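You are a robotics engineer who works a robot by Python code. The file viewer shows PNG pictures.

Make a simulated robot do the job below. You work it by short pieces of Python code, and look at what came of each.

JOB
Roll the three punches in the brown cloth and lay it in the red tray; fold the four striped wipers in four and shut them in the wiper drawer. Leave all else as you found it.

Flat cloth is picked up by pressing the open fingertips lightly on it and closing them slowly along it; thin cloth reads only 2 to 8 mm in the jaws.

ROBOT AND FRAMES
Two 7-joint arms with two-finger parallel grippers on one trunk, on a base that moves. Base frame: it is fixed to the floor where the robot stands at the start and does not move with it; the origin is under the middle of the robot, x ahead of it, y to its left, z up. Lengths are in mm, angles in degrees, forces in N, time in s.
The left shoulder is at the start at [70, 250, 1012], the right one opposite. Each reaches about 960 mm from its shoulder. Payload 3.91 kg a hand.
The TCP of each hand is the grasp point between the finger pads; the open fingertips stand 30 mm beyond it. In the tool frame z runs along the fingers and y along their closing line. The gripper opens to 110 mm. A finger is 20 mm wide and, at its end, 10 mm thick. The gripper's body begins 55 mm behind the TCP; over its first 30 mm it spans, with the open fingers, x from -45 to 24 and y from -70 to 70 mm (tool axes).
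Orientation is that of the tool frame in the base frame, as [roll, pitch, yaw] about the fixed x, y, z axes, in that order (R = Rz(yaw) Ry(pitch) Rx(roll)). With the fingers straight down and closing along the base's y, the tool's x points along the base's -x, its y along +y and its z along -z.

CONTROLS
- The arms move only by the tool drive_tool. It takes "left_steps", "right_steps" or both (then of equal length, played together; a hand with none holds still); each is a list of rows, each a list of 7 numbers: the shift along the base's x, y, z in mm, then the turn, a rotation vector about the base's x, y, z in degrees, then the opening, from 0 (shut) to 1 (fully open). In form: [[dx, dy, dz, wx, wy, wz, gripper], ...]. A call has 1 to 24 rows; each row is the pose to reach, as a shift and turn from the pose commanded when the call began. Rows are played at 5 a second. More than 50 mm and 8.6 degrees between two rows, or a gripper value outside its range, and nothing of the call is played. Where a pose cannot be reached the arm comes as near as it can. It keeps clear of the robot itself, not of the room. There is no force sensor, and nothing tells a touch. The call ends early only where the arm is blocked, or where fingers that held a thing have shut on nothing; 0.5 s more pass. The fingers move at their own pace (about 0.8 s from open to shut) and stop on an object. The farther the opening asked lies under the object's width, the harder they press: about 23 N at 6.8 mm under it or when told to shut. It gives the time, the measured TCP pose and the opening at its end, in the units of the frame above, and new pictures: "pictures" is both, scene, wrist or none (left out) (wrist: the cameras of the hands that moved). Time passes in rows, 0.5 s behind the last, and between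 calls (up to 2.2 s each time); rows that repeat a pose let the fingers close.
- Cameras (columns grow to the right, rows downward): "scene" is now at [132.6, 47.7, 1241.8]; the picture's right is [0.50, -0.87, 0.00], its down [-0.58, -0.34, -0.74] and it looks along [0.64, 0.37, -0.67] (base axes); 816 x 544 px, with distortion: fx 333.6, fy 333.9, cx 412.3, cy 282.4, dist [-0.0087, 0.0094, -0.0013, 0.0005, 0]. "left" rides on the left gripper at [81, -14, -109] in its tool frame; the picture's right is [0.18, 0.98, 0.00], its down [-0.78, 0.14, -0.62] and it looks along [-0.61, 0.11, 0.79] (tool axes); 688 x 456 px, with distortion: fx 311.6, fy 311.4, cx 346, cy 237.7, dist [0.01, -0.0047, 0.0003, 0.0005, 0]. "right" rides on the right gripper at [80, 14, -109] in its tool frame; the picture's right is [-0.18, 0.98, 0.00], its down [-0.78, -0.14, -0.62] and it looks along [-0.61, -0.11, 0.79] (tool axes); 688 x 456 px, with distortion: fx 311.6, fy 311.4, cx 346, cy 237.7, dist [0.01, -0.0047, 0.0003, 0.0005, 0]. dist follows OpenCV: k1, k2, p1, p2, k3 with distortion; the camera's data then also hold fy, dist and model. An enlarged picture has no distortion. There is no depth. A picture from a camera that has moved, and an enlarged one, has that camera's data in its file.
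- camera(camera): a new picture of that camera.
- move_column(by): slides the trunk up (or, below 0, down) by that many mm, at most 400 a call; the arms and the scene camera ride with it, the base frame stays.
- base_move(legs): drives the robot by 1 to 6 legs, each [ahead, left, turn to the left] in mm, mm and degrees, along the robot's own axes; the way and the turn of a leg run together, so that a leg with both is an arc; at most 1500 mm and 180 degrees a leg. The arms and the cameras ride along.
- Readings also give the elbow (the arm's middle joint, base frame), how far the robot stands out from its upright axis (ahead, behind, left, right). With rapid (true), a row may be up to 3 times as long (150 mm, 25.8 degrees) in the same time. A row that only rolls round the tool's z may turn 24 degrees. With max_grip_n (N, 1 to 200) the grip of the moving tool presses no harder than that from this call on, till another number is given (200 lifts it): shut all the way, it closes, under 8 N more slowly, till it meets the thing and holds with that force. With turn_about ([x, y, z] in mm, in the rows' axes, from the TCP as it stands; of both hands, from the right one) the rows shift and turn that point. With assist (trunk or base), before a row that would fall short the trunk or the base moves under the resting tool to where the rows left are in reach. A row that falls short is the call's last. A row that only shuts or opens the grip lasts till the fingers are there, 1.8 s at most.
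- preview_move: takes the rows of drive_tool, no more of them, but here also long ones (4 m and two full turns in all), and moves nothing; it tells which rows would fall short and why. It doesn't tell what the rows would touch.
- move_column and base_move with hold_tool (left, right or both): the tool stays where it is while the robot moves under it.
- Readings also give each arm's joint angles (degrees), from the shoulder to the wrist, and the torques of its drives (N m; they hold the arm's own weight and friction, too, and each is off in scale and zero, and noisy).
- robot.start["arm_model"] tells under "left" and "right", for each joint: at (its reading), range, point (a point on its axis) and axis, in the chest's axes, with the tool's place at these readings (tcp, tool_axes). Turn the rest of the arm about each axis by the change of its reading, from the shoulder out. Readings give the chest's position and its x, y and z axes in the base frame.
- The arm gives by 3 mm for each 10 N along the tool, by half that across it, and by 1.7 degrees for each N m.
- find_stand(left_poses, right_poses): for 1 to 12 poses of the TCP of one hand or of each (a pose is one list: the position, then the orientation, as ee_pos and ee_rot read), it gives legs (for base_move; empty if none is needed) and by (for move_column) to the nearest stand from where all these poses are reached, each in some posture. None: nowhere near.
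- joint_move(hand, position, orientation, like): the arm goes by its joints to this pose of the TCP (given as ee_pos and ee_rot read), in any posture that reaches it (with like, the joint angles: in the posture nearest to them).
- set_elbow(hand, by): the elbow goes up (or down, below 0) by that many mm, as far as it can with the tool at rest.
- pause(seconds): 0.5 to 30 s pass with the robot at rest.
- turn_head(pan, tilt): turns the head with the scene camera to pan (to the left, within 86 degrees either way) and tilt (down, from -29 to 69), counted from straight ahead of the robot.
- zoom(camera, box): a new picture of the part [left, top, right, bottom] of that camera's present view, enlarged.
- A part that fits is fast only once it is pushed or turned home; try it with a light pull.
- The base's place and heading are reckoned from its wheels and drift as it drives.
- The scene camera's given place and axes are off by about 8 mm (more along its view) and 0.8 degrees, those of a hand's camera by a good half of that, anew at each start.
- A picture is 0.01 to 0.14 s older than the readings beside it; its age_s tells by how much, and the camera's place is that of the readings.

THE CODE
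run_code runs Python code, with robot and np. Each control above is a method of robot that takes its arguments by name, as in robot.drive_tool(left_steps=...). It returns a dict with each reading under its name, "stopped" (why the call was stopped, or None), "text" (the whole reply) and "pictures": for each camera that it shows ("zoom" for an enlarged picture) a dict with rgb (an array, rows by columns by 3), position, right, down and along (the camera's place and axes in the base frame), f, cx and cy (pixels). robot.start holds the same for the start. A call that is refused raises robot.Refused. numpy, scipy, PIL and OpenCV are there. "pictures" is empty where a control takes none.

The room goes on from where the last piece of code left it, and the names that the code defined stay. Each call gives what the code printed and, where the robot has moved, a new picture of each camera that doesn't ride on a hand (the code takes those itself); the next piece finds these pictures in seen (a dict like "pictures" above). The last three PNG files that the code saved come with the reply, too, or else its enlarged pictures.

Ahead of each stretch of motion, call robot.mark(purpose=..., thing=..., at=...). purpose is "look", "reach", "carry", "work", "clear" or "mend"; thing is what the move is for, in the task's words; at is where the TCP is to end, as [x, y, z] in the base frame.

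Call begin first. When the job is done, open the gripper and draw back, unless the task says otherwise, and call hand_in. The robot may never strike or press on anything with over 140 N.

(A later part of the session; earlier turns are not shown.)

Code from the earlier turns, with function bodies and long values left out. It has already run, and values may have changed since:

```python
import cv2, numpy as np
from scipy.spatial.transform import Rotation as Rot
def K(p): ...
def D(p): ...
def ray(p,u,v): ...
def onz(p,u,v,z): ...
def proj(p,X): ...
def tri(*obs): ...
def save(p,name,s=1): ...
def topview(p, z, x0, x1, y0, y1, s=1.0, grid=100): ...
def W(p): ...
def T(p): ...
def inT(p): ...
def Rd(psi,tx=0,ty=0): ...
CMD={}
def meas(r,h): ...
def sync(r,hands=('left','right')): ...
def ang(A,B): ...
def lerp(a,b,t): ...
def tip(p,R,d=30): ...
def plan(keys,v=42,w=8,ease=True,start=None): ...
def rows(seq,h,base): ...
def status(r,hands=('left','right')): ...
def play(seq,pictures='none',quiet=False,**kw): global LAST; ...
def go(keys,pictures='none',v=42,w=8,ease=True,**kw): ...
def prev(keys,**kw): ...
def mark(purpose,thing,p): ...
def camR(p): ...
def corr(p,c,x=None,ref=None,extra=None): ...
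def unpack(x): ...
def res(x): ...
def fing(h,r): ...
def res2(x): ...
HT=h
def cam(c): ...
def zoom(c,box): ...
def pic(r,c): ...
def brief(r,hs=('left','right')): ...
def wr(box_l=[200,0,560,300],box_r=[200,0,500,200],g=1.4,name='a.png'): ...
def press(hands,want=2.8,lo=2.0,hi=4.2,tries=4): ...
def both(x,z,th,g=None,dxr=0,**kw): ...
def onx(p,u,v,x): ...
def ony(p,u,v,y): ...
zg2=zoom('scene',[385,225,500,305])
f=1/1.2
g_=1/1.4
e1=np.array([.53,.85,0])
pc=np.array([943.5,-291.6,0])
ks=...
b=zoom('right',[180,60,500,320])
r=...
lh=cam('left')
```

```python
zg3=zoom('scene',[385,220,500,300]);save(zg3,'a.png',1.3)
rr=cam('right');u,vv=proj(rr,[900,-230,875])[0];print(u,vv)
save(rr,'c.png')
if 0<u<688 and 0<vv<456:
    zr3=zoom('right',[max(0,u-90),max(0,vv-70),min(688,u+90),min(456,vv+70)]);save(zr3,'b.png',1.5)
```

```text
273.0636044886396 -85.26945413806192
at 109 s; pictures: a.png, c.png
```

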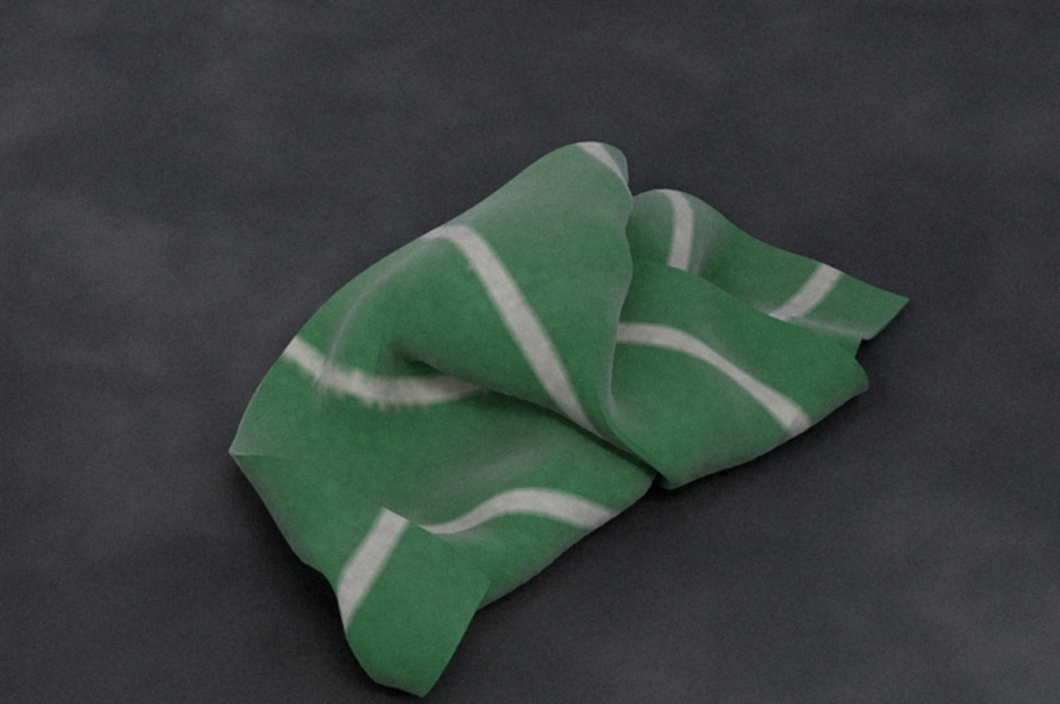

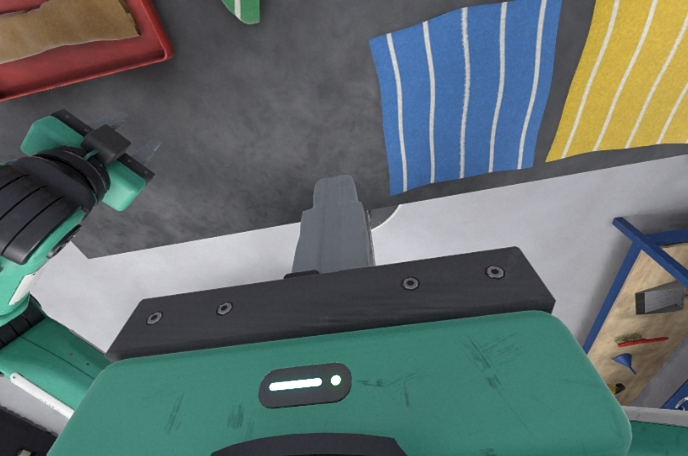

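```python
mark("mend","green striped wiper",[940,-290,960])
r=robot.base_move(legs=[[60,0,0]]);LAST=r;sync(r);print(T([*r['robot x, y, heading'][:2],0]),r['robot x, y, heading'][2],r['stopped'])
r=go([dict(right=([945,-285,955],Rd(-32),44))],pictures='wrist')
b=zoom('right',[140,20,520,320]);save(b,'a.png',1.5)
zg4=zoom('scene',[385,230,510,320]);save(zg4,'b.png',1.3)
```

```text
[ 209.2 -186.8    0. ] 14.0 None
t 113.8 rows 12
 right: pos [ 946.3 -284.6  954.4] err [ 1.3  0.4 -0.6] angerr 0.3 gap 44.9 q [87, 14, -106, 58, -84, 74, 76]
at 114 s; pictures: scene, a.png, b.png
```

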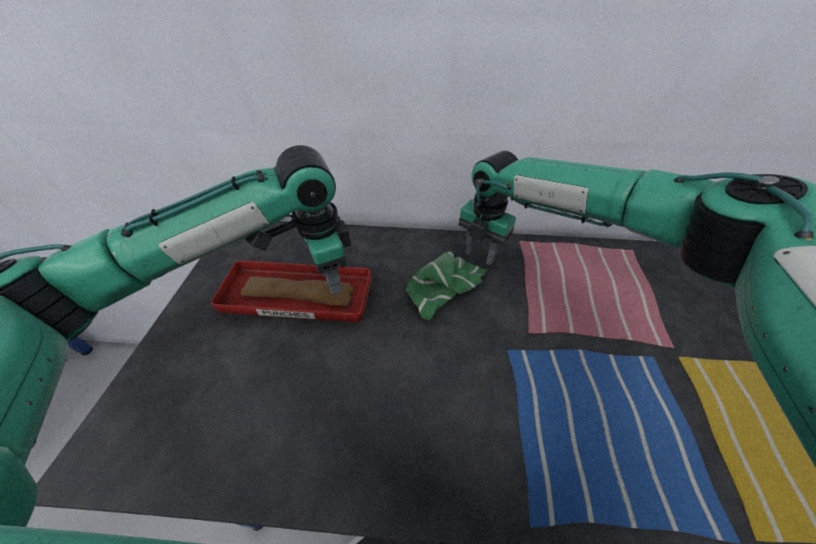

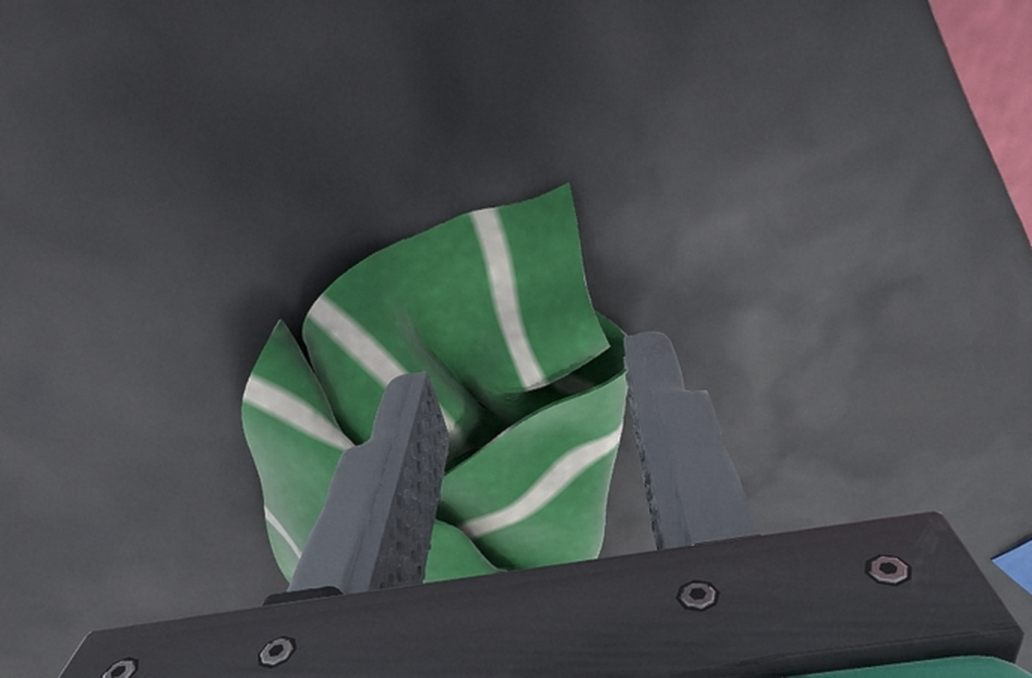

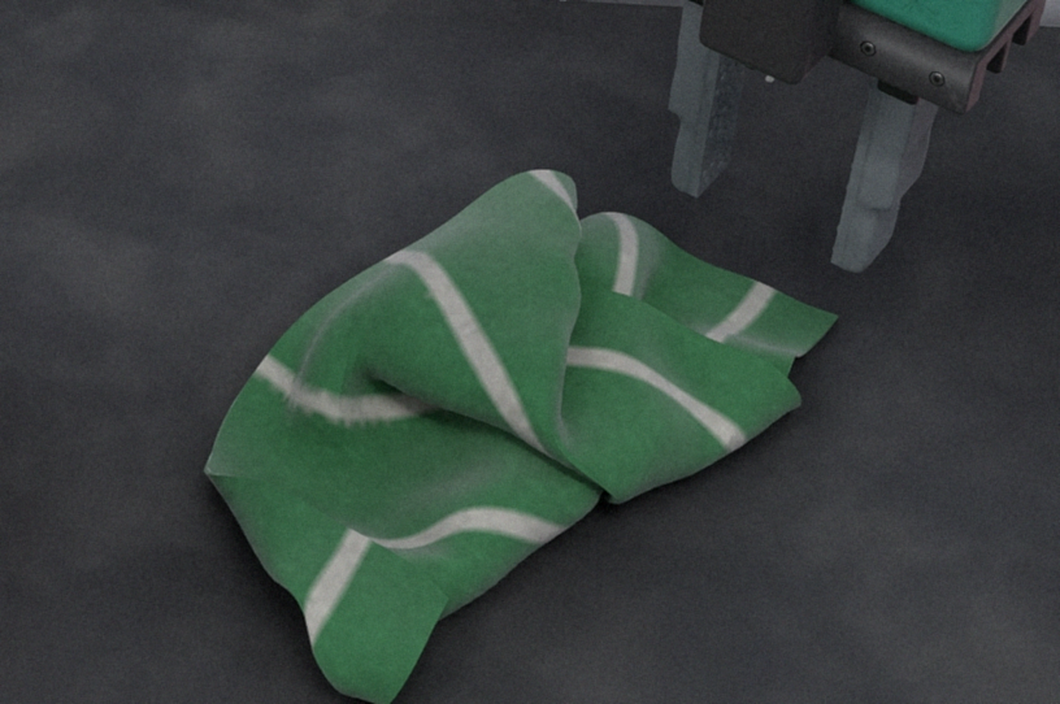

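```python
f=1/1.5;g_=1/1.3
for n,p1,p2 in(('B',(569,183),(838,316)),('s1',(483,210),(764,288)),('s2',(318,300),(617,213)),('fold',(610,346),(800,357)),('up',(625,372),(800,400))):
    print(n,tri((b,p1[0]*f,p1[1]*f),(zg4,p2[0]*g_,p2[1]*g_)),onz(b,p1[0]*f,p1[1]*f,HT+2))
save(topview(b,HT+4,870,1010,-340,-200,5,10),'a.png')
```

```text
B (array([ 962.8, -313.8,  860.5]), [2.2270825316436147, 2.2270825316436964]) [ 964.2 -312.2  864.5]
s1 (array([ 973.9, -290.5,  860.3]), [2.038337409472855, 2.0383374094730247]) [ 975.2 -289.7  864.5]
s2 (array([ 990.7, -241.1,  874.8]), [1.9207502294000014, 1.920750229400035]) [ 990.8 -233.6  864.5]
fold (array([ 924.9, -296.1,  880.4]), [2.6816942609590395, 2.6816942609589027]) [ 919.  -289.3  864.5]
up (array([ 912.3, -294.5,  875.3]), [4.646315563526187, 4.646315563526077]) [ 908.6 -287.   864.5]
at 114 s; pictures: a.png
```

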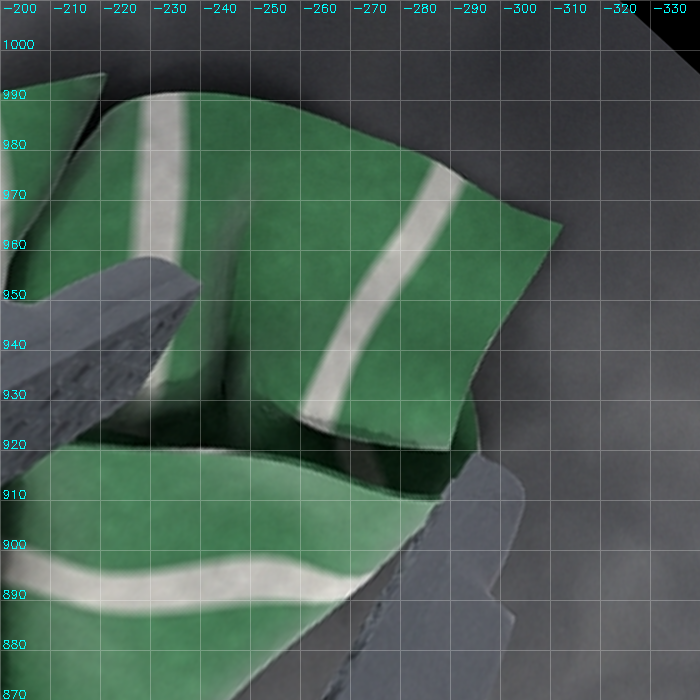

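```python
e1=np.array([.47,.88,0]);pc=np.array([965.5,-280,0])
mark("mend","green striped wiper",pc+[0,0,891])
r=go([dict(right=(pc+[0,0,902],Rd(-28),42),v=22),dict(right=(pc+[0,0,890.5],None,42),v=8)],quiet=True);brief(r,['right']);press(['right'],3.3,2.4,4.8)
r=go([dict(right=(CMD['right'][0]+8*e1,None,0),gv=5)],ease=False)
b=zoom('right',[180,60,500,320]);save(b,'a.png',1.2)
mark("work","green striped wiper",[720,-290,1350])
r=go([dict(right=([950,-272,960],Rd(-26),0),v=22)])
b=zoom('right',[180,60,500,320]);save(b,'b.png',1.2)
```

```text
right err [1.4 0.6 4.1] z 894.6 tq [22.26, 1.56, 5.16, 0.41] gap 41.9
right err [1.4 0.6 4.1] z 894.6 tq [22.26, 1.56, 5.16, 0.41] gap 41.9
t 122.2 rows 9
 right: pos [ 970.7 -274.   894.5] err [ 1.5 -1.   4. ] angerr 0.2 gap 5.5 q [81, 6, -106, 43, -84, 71, 64]
t 123.7 rows 5
 right: pos [ 950.7 -271.9  959.9] err [ 0.7  0.1 -0.1] angerr 0.3 gap 2.5 q [88, 12, -107, 56, -82, 74, 70]
at 124 s; pictures: scene, a.png, b.png
```

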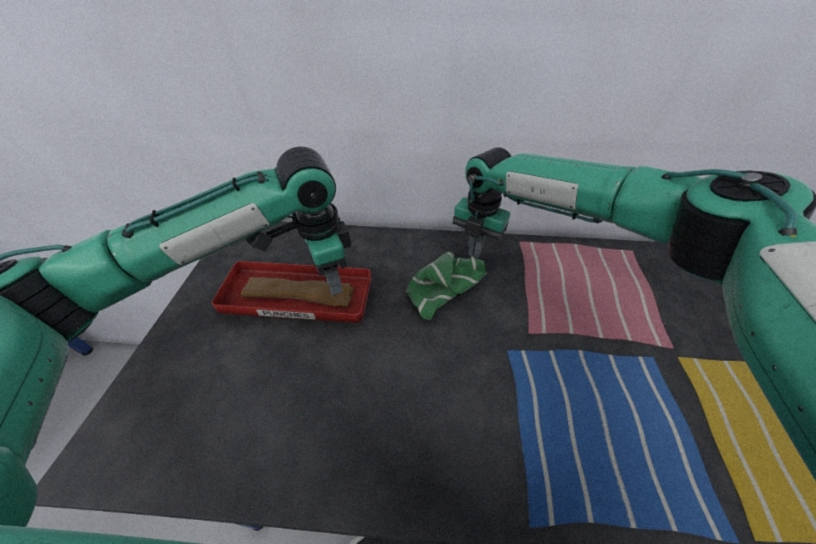

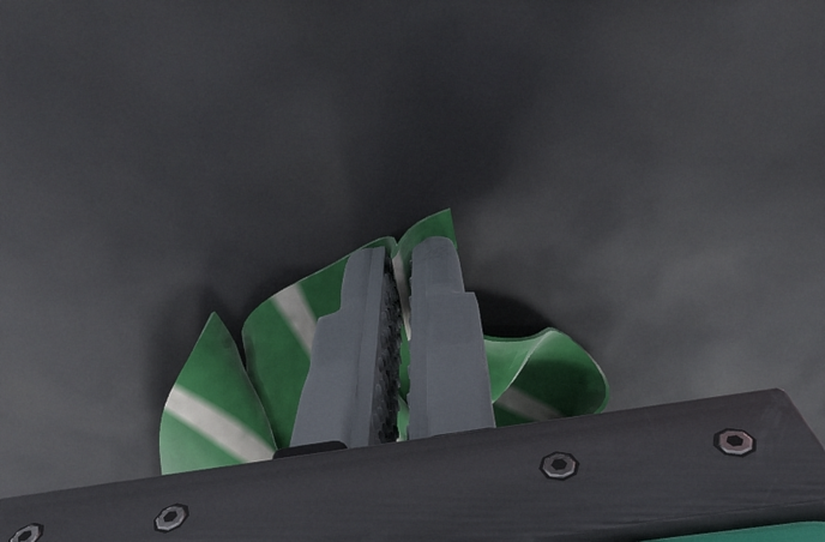

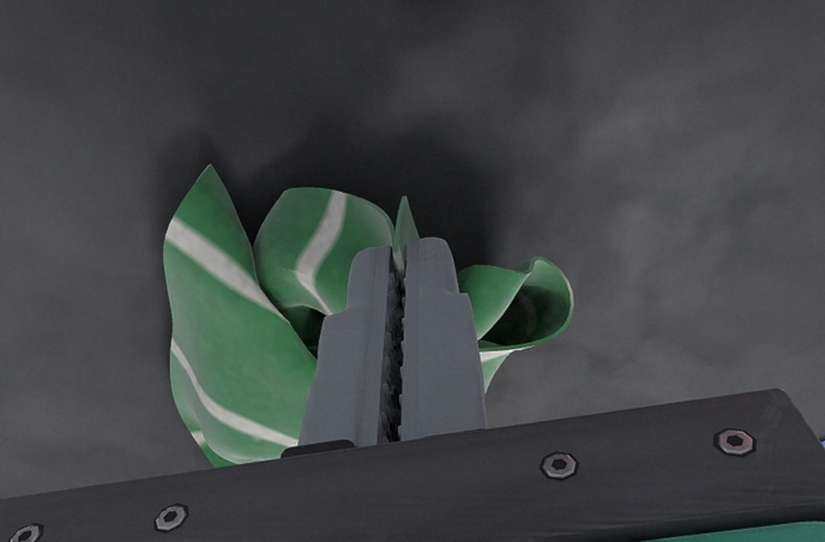

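```python
mark("work","green striped wiper",[740,-260,1340])
r=go([dict(right=([860,-260,1180],Rd(-10),0),r=80),dict(right=([740,-260,1340],Rd(0),0))],v=36,pictures='both')
sg=pic(r,'scene');u,vv=proj(sg,[740,-260,1100])[0]
zh=zoom('scene',[u-150,vv-150,u+150,vv+130]);save(zh,'a.png',1.3)
```

```text
t 127.4 rows 13
 right: pos [ 740.6 -259.1 1339.3] err [ 0.6  0.9 -0.7] angerr 0.2 gap 2.5 q [120, 26, -90, 94, -62, 101, 71]
at 129 s; pictures: scene, a.png
```

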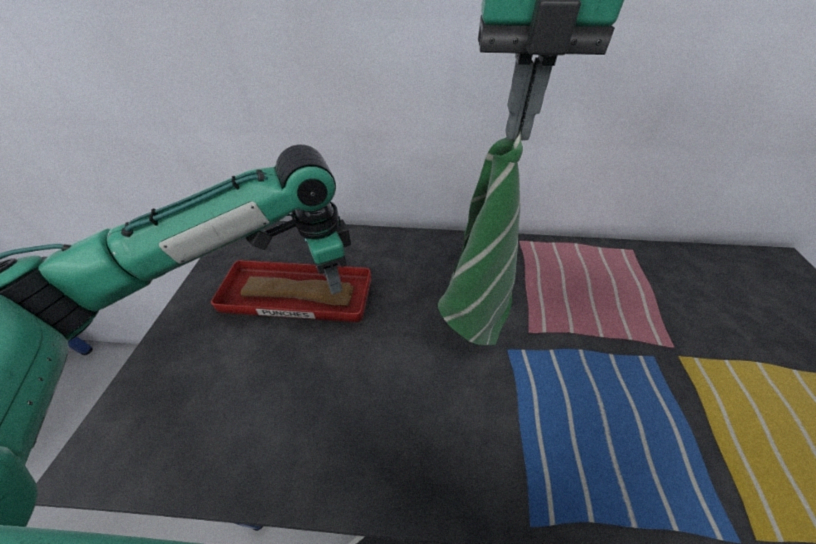

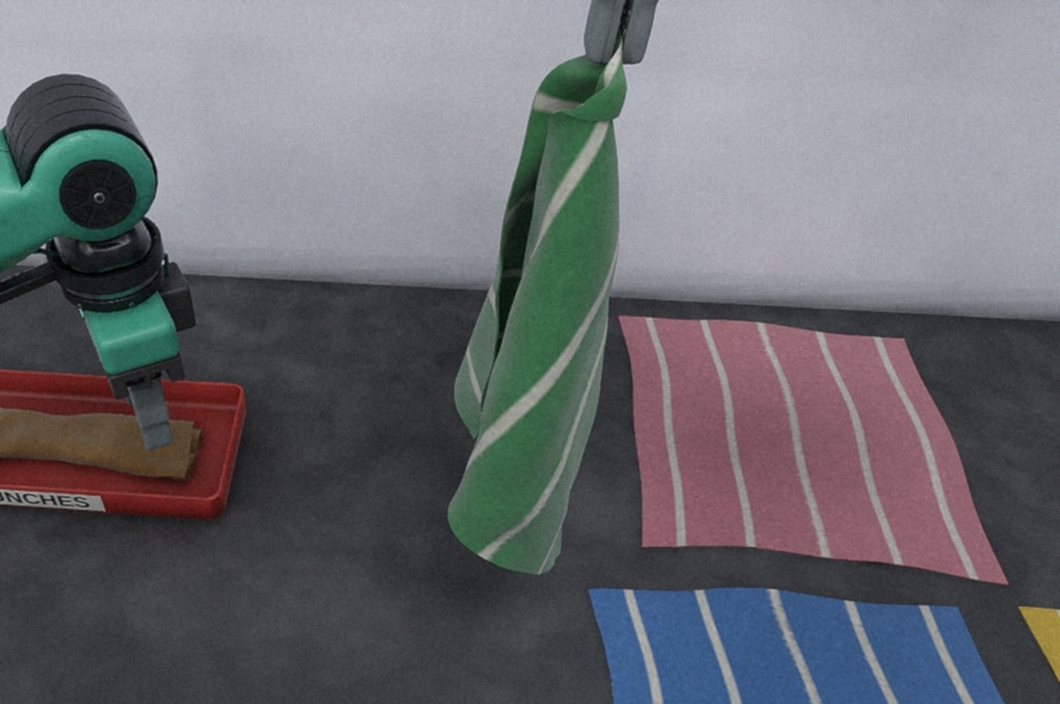

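```python
Rl=Rd(180); 
def Rz_(zdir,xdir):
    z=np.array(zdir,float);z/=np.linalg.norm(z);x=np.array(xdir,float);x-=z*(x@z);x/=np.linalg.norm(x);return np.stack([x,np.cross(z,x),z],1)
for nm,R in(('cam up',Rz_([0.25,-1,-0.15],[0,0,1])),('cam down',Rz_([0.25,-1,-0.35],[0,0,-1])),('cam near',Rz_([0.2,-1,-0.3],[-1,0,0]))):
    print(nm,ang(CMD['left'][1],R));prev([dict(left=([690,-60,1060],R,50))])
sg=cam('scene');zh=zoom('scene',[400,110,600,370]);save(zh,'a.png',1.3)
rr=cam('right');save(rr,'b.png',1.3)
```

```text
cam up 168.11309890233733
22 rows: every row is in reach
cam down 72.61290641518322
10 rows: every row is in reach
cam near 96.93420607206167
13 rows: every row is in reach
at 136 s; pictures: scene, a.png, b.png
```

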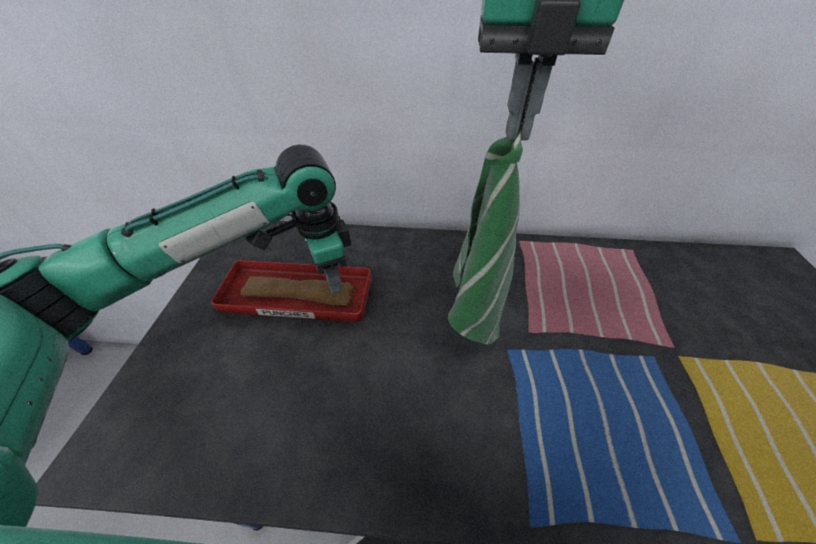

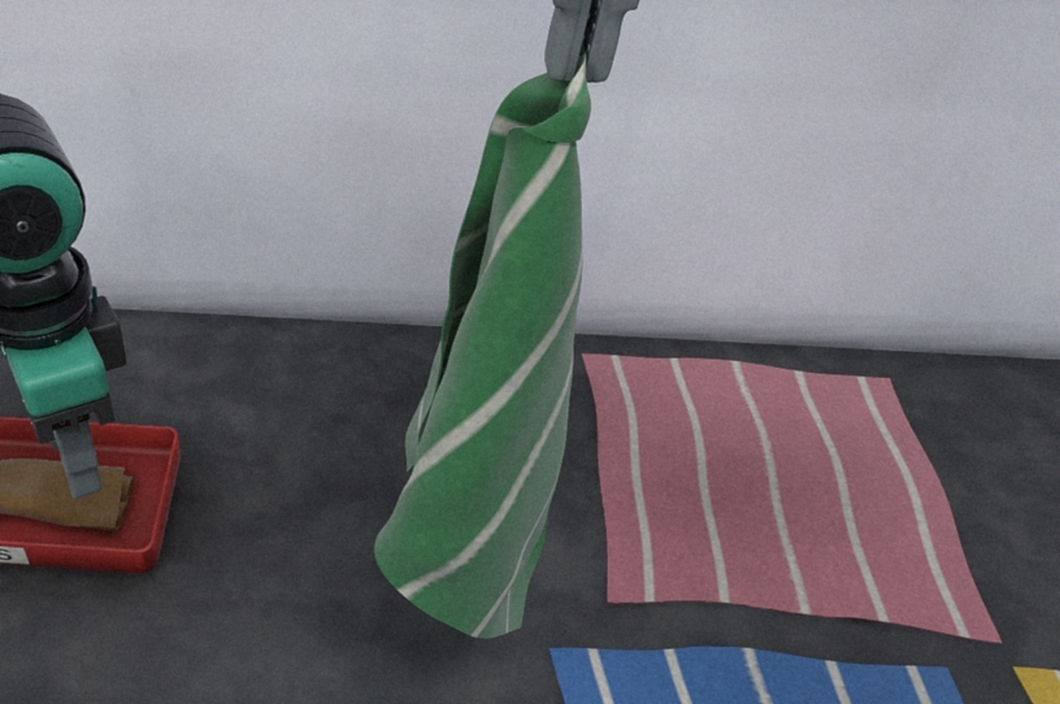

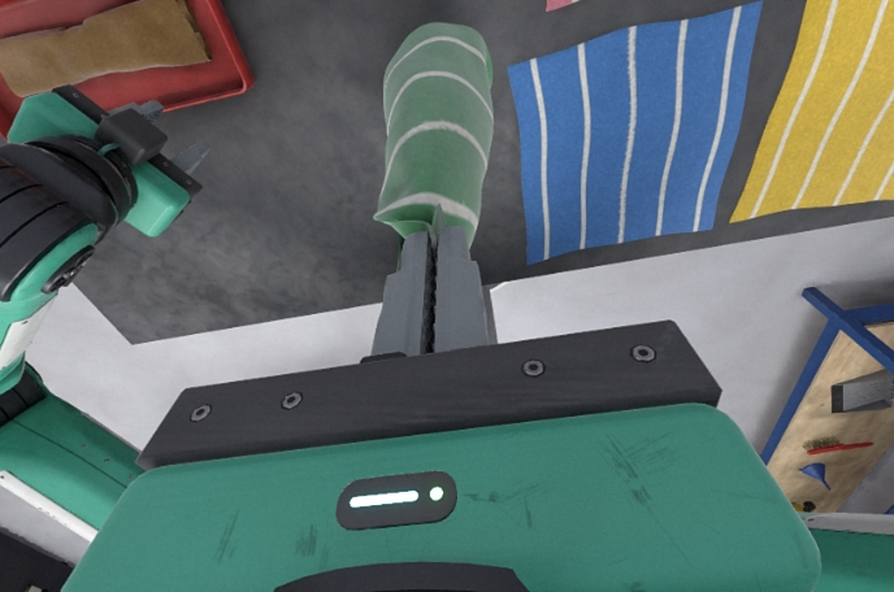

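```python
mark("reach","green striped wiper",[735,-90,1045])
Rc=Rz_([0.1,-1,-0.45],[0,0,-1])
r=go([dict(left=([735,-85,1045],Rc,50))],pictures='both')
lh=pic(r,'left');save(np.clip(lh['rgb']*1.2,0,255),'a.png',1.6)
```

```text
t 138.0 rows 10
 left: pos [ 735.5  -84.5 1044.7] err [ 0.5  0.5 -0.3] angerr 0.4 gap 50.1 q [35, 47, -42, 113, 102, -52, -48]
at 138 s; pictures: scene, a.png
```

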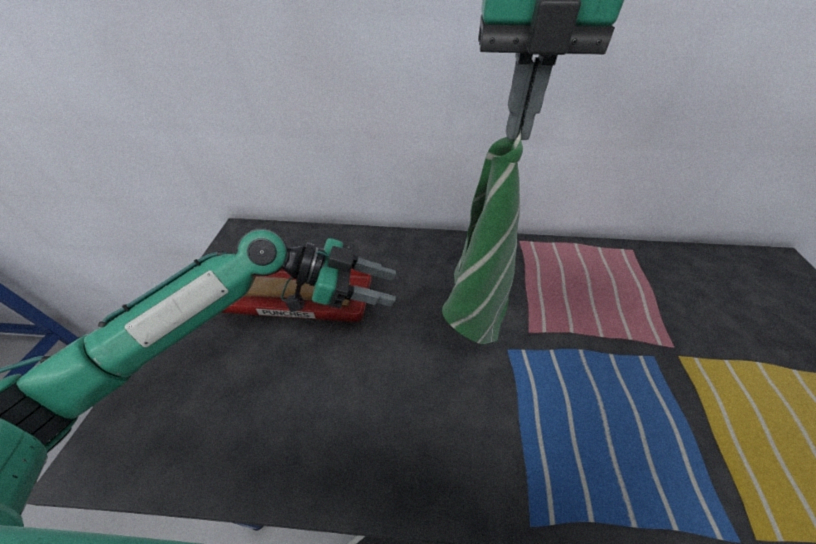

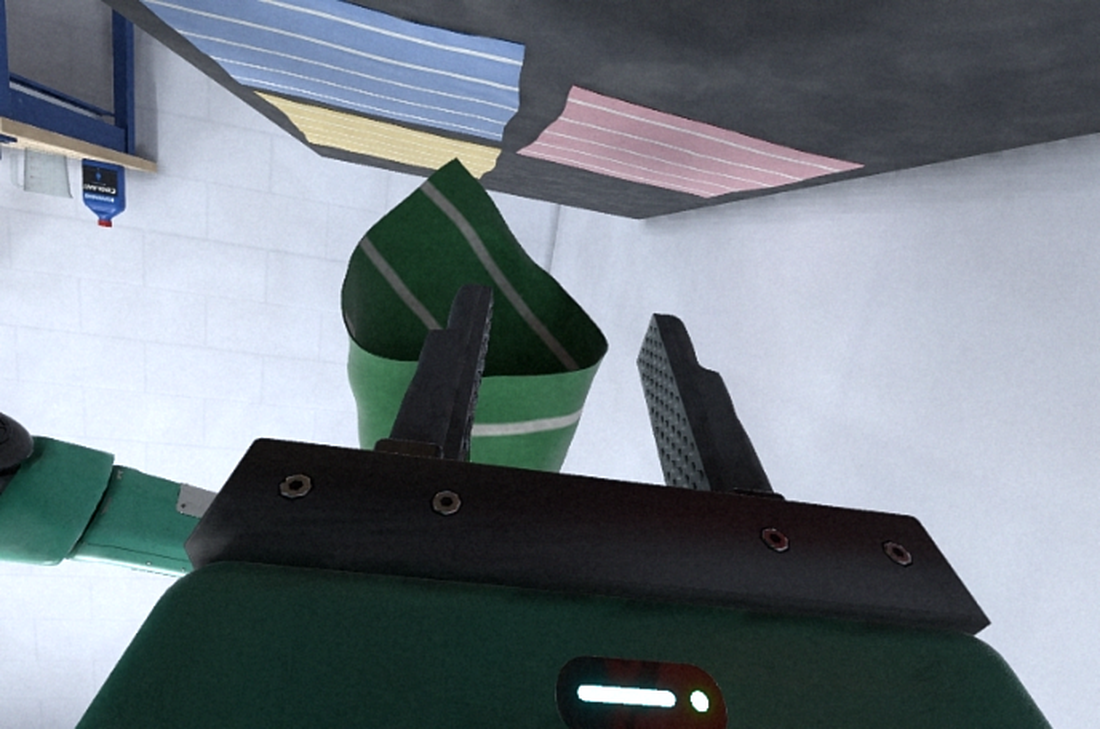

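```python
for yy in(-200,-220): print(ony(lh,455/1.6,372/1.6,yy))
print(tri((lh,457/1.6,160/1.6),(pic(r,'scene'),497,341)))
r=go([dict(left=([722,-115,1050],Rc,70))],v=20,pictures='both')
robot.pause(seconds=1.0)
lh=cam('left');zl5=zoom('left',[180,60,500,300]);save(np.clip(zl5['rgb']*1.3,0,255)[::-1,::-1],'a.png',1.5)
zh=zoom('scene',[400,170,560,370]);save(zh,'b.png',1.3)
```

```text
[ 706.8 -200.  1073.6]
[ 707.2 -220.  1078.5]
(array([ 692. , -302.4,  960.6]), [2.7481325913396164, 2.748132591339626])
t 139.0 rows 2
 left: pos [ 722.  -114.4 1049.4] err [-0.   0.6 -0.6] angerr 0.2 gap 70.1 q [37, 45, -46, 116, 98, -50, -43]
at 140 s; pictures: scene, a.png, b.png
```

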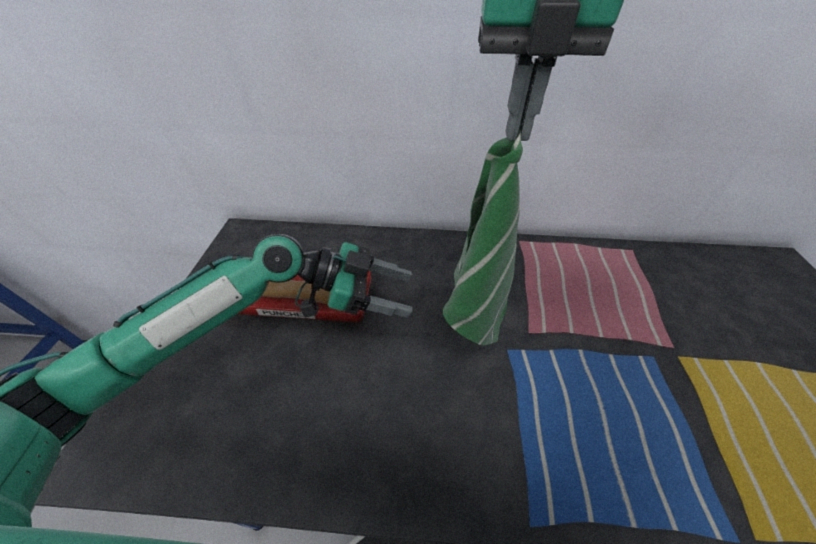

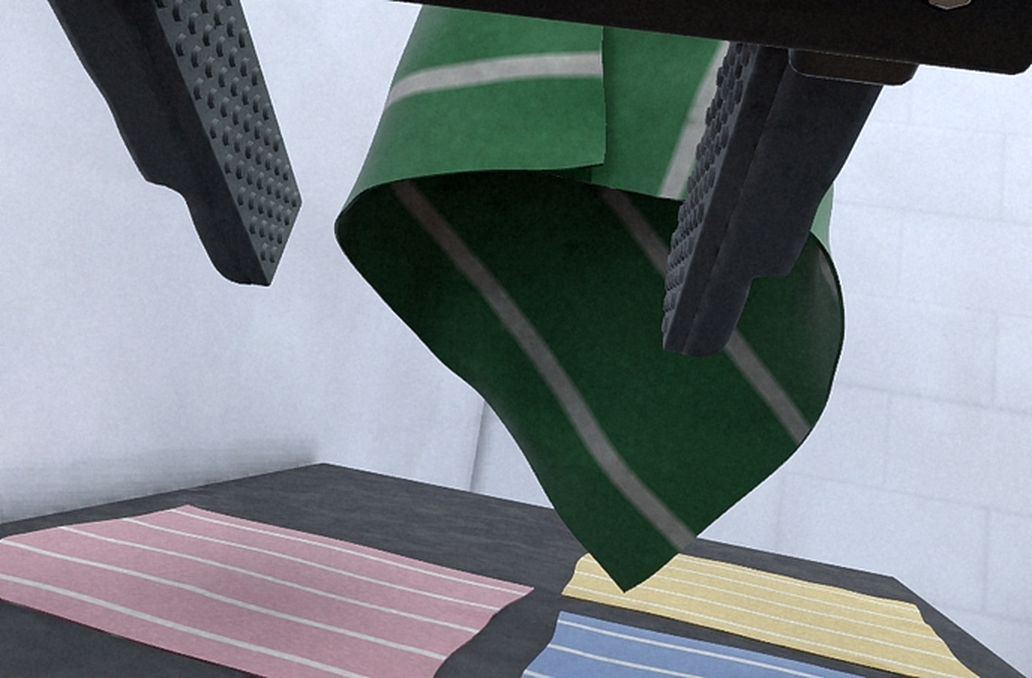

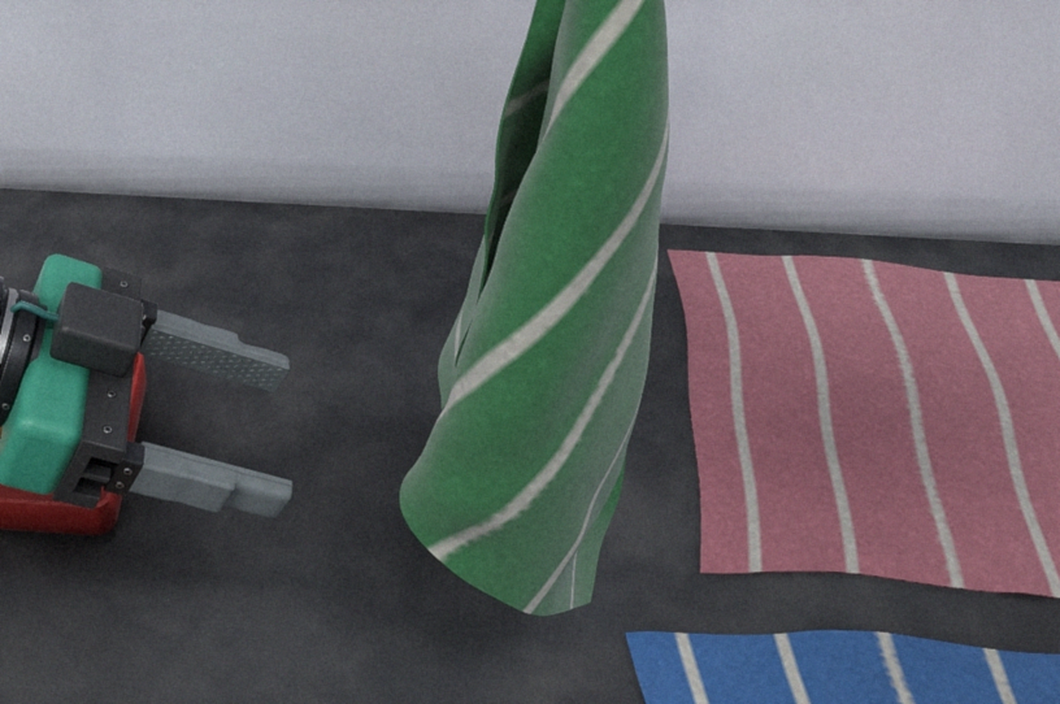

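```python
Hh,Ww=zl5['rgb'].shape[:2]
def unrot(p,u,v,s): return p['rgb'].shape[1]-1-u/s,p['rgb'].shape[0]-1-v/s
print(tri((zl5,*unrot(zl5,604,163,1.5)),(zh,456/1.3,365/1.3)))
mark("work","green striped wiper",[690,-260,1330])
r=go([dict(right=([690,-260,1330],Rd(-85),0))],w=7)
robot.pause(seconds=2.0)
zl5=zoom('left',[180,60,500,300]);save(np.clip(zl5['rgb']*1.3,0,255)[::-1,::-1],'a.png',1.5)
zh=zoom('scene',[400,170,580,400]);save(zh,'b.png',1.3)
```

```text
(array([ 717.9, -222.3, 1087.9]), [8.570310627732443, 8.570310627732582])
t 143.3 rows 13
 right: pos [ 691.1 -259.9 1329.5] err [ 1.1  0.1 -0.5] angerr 0.2 gap 2.5 q [132, 27, -103, 103, -52, 89, 156]
at 147 s; pictures: scene, a.png, b.png
```

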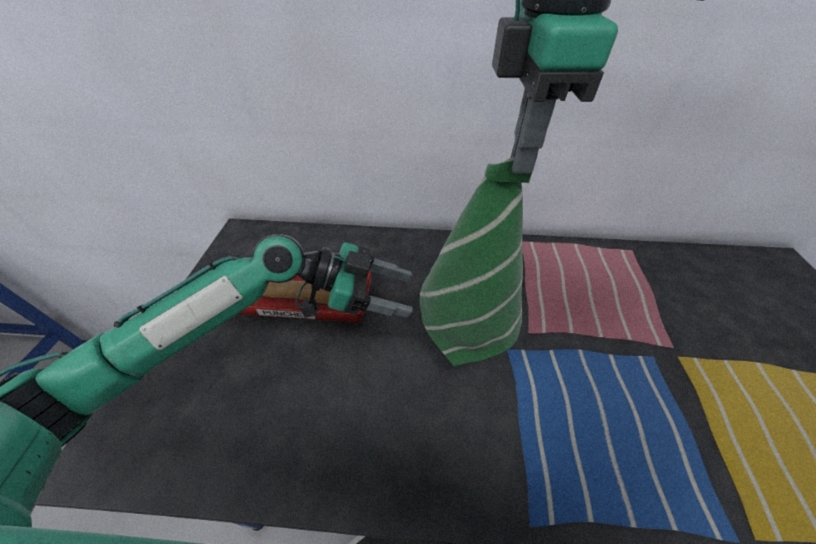

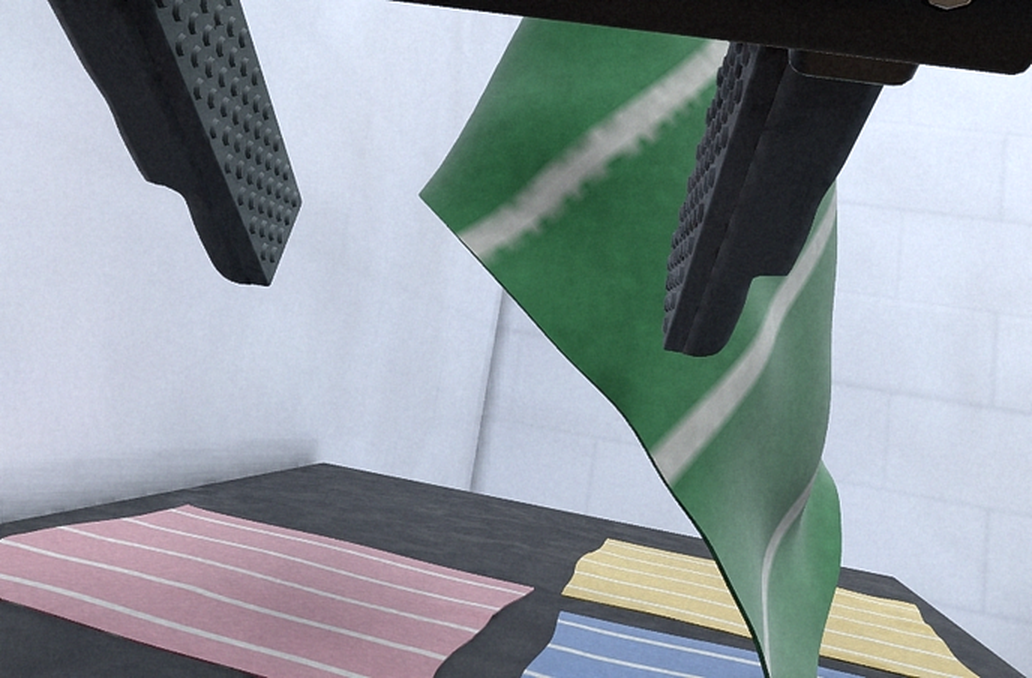

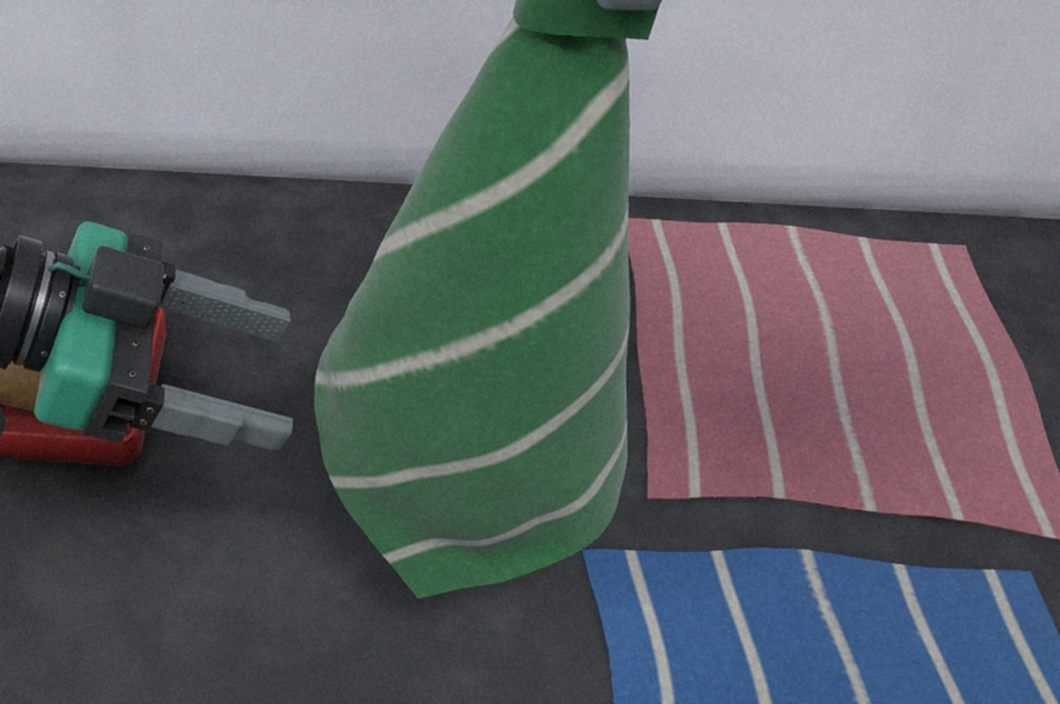

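```python
r=robot.pause(seconds=1.5);LAST=r
lh=cam('left');rr=cam('right');sg=cam('scene')
save(np.hstack([np.clip(lh['rgb']*1.3,0,255)[::-1,::-1],rr['rgb']]),'a.png',1.2)
zh2=zoom('scene',[400,120,580,400]);save(zh2,'b.png',1.3)
```

```text
at 149 s; pictures: scene, a.png, b.png
```

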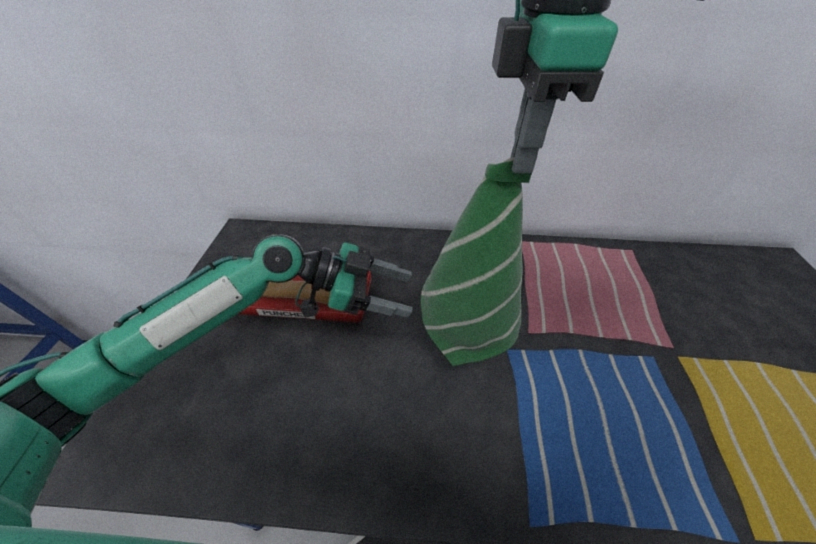

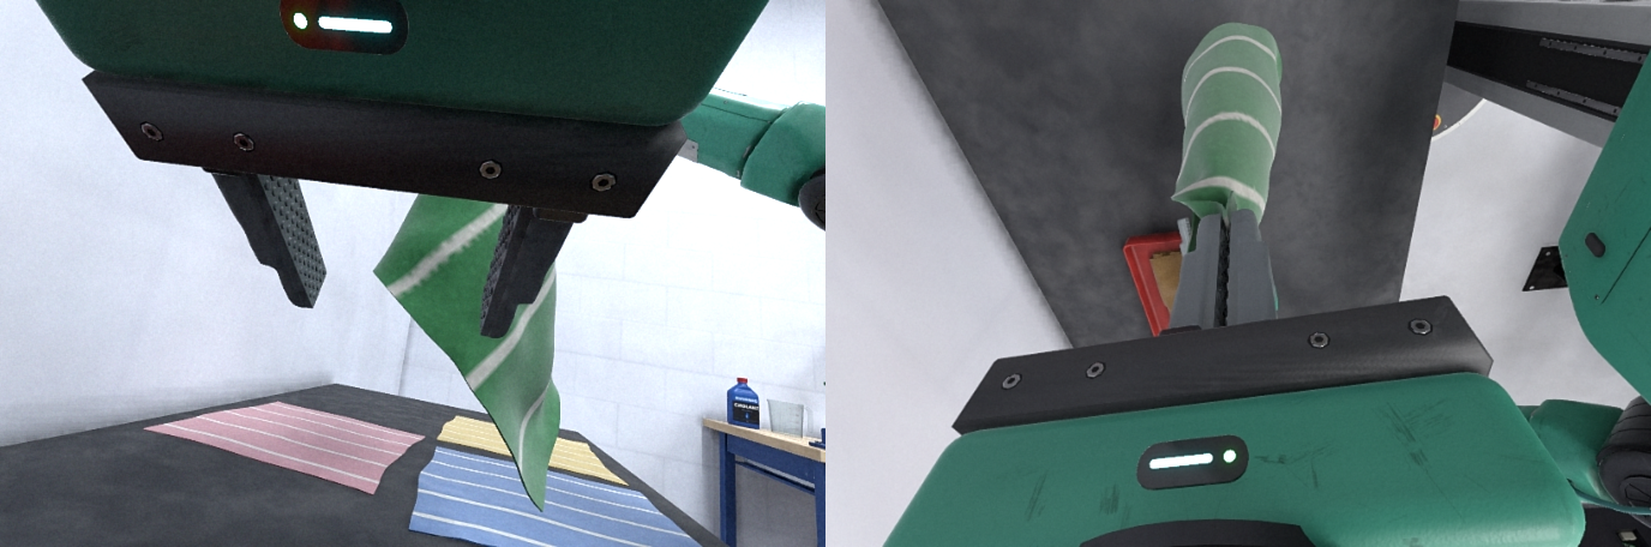

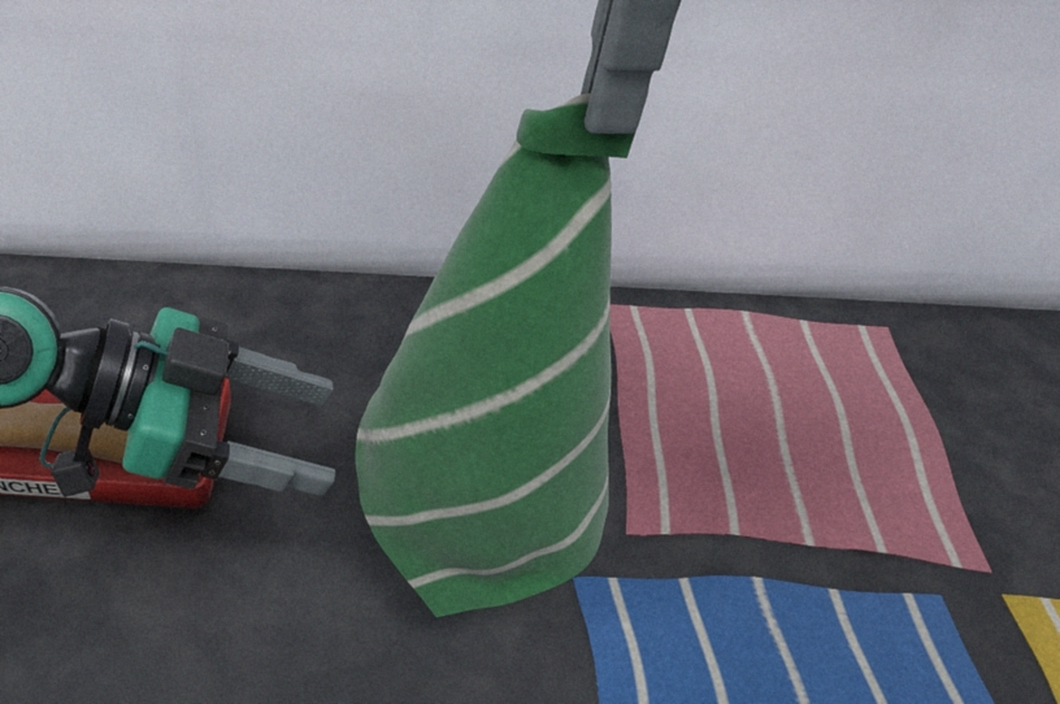

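```python
mark("reach","green striped wiper",[728,-135,1160])
Rc2=Rz_([-0.05,-1,-0.3],[0,0,-1])
r=go([dict(right=([690,-260,1330],Rd(-60),0),left=([730,-135,1160],Rc2,50))],v=25,w=5)
robot.pause(seconds=2.5)
zl6=zoom('left',[180,20,500,300]);save(np.clip(zl6['rgb']*1.5,0,255)[::-1,::-1],'a.png',1.5)
zh=zoom('scene',[380,140,580,380]);save(zh,'b.png',1.3)
```

```text
t 151.9 rows 6
 left: pos [ 730.  -135.  1159.1] err [-0.   0.  -0.9] angerr 0.1 gap 49.1 q [45, 39, -40, 113, 110, -58, -43]
 right: pos [ 690.5 -259.6 1329.9] err [ 0.5  0.4 -0.1] angerr 0.1 gap 2.5 q [128, 28, -98, 103, -55, 92, 133]
at 156 s; pictures: scene, a.png, b.png
```

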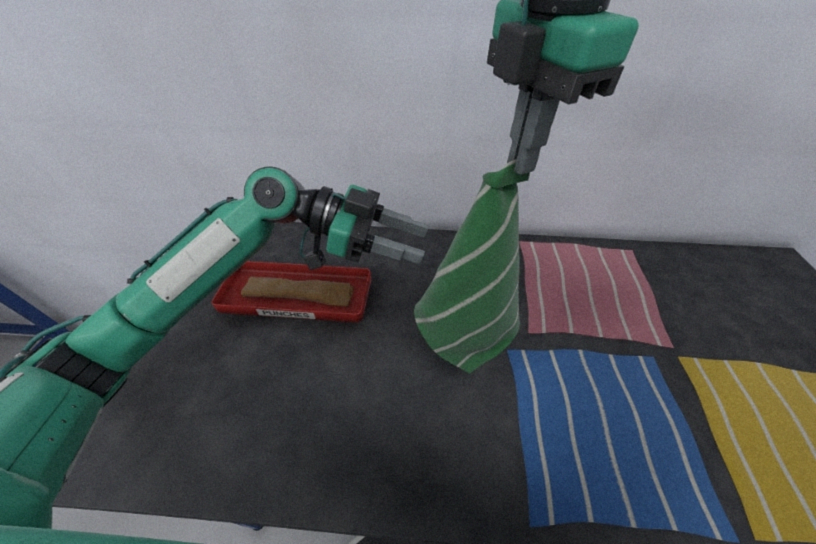

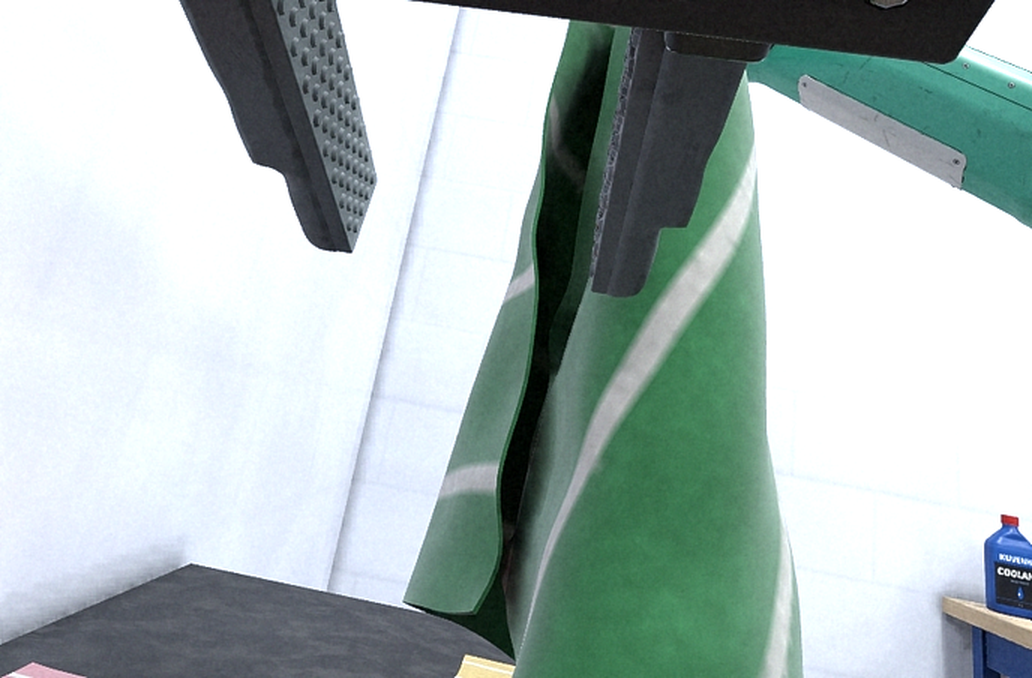

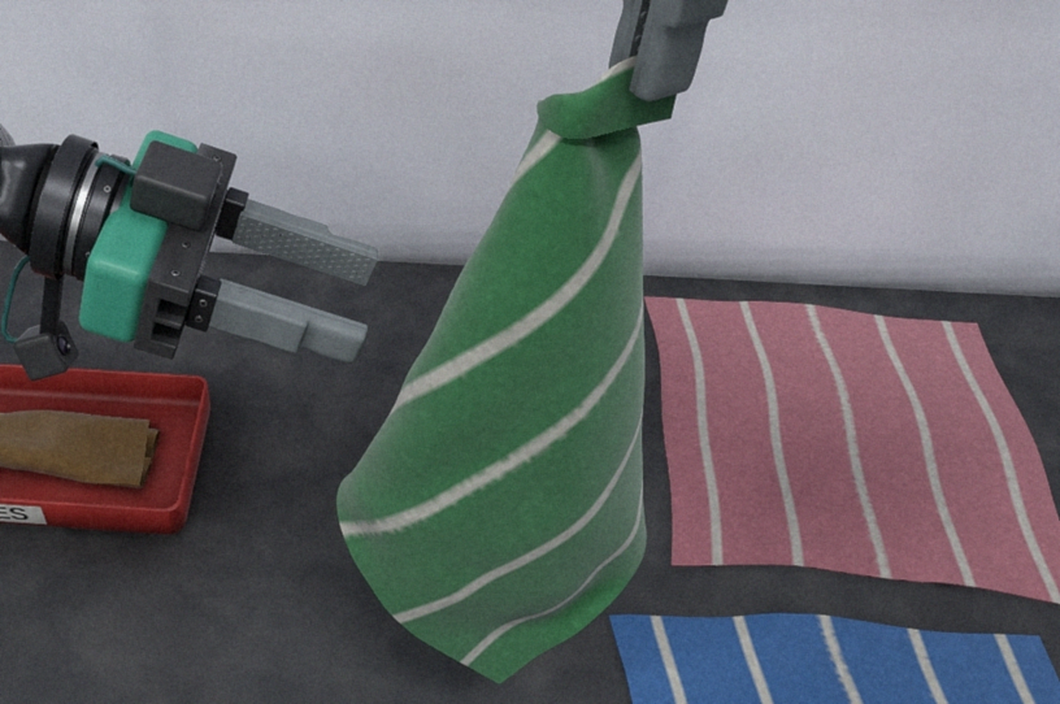

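```python
def moved(p,c0,c1,deg):
    Rm=Rot.from_euler('z',deg,degrees=True).as_matrix();q=dict(p);q['position']=np.array(c1)+Rm@(p['position']-np.array(c0))
    for k_ in('right','down','along'):q[k_]=Rm@p[k_]
    return q
old=moved(zl5,[740.6,-259.1,1339.3],[690.5,-259.6,1329.9],-60)
Cc,e=tri((old,*unrot(old,604,163,1.5)),(zl6,*unrot(zl6,473,612,1.5)));print('C',Cc,e)
S5,e=tri((old,*unrot(old,602,64,1.5)),(zl6,*unrot(zl6,497,477,1.5)));print('S5',S5,e)
for yy in(-215,-225,-235): print(yy,'S4',ony(zl6,*unrot(zl6,535,272,1.5),yy),'S3',ony(zl6,*unrot(zl6,551,100,1.5),yy),'inner',ony(zl6,*unrot(zl6,578,272,1.5),yy),ony(zl6,*unrot(zl6,525,477,1.5),yy))
print('flap rim', [ (ony(old,*unrot(old,u,vv,1.5),-250)) for u,vv in((500,168),)], tri((old,*unrot(old,480,168,1.5)),(zl6,*unrot(zl6,440,612,1.5))))
print('near lobe',tri((zl6,*unrot(zl6,590,450,1.5)),(zh,400/1.3,400/1.3)))
print(zl6['position'])
```

```text
C [ 716.1 -211.3 1072. ] [2.226280388119394, 2.226280388119603]
S5 [ 715.5 -216.8 1100.9] [2.3303638436990344, 2.3303638436987377]
-215 S4 [ 715.4 -215.  1155.5] S3 [ 718.8 -215.  1207.1] inner [ 703.8 -215.  1157.5] [ 709.7 -215.  1104.3]
-225 S4 [ 715.3 -225.  1157.6] S3 [ 718.9 -225.  1211.7] inner [ 703.2 -225.  1159.7] [ 709.4 -225.  1103.8]
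-235 S4 [ 715.3 -235.  1159.6] S3 [ 719.  -235.  1216.2] inner [ 702.6 -235.  1161.8] [ 709.1 -235.  1103.4]
flap rim [array([ 711.7, -250. , 1070.9])] (array([ 726. , -244.4, 1066.2]), [0.23499932348622857, 0.23499932348641034])
near lobe (array([ 697.8, -183.7, 1113.2]), [0.17853230011182422, 0.1785323001115571])
[ 716.5   -9.8 1113.4]
at 156 s; pictures: none, as the robot has not moved
```

```python
Rg=Rz_([-0.2,-1,-0.15],[0,0,-1]);zt=Rg[:,2]
t1=np.array([720.7,-243,1150.])
mark("reach","green striped wiper",tip(t1,Rg))
r=go([dict(left=(tip(t1-55*zt,Rg),Rg,28),r=8),dict(left=(tip(t1,Rg),Rg,28),v=14)],v=20)
zl6=zoom('left',[220,60,480,290]);save(np.clip(zl6['rgb']*1.5,0,255)[::-1,::-1],'a.png',1.5)
zh=zoom('scene',[380,140,580,380]);save(zh,'b.png',1.3)
```

```text
t 157.7 rows 7
 left: pos [ 726.3 -213.5 1154.2] err [-0.3  0.4 -0.2] angerr 0.2 gap 27.2 q [45, 27, -43, 106, 113, -59, -51]
at 160 s; pictures: scene, a.png, b.png
```

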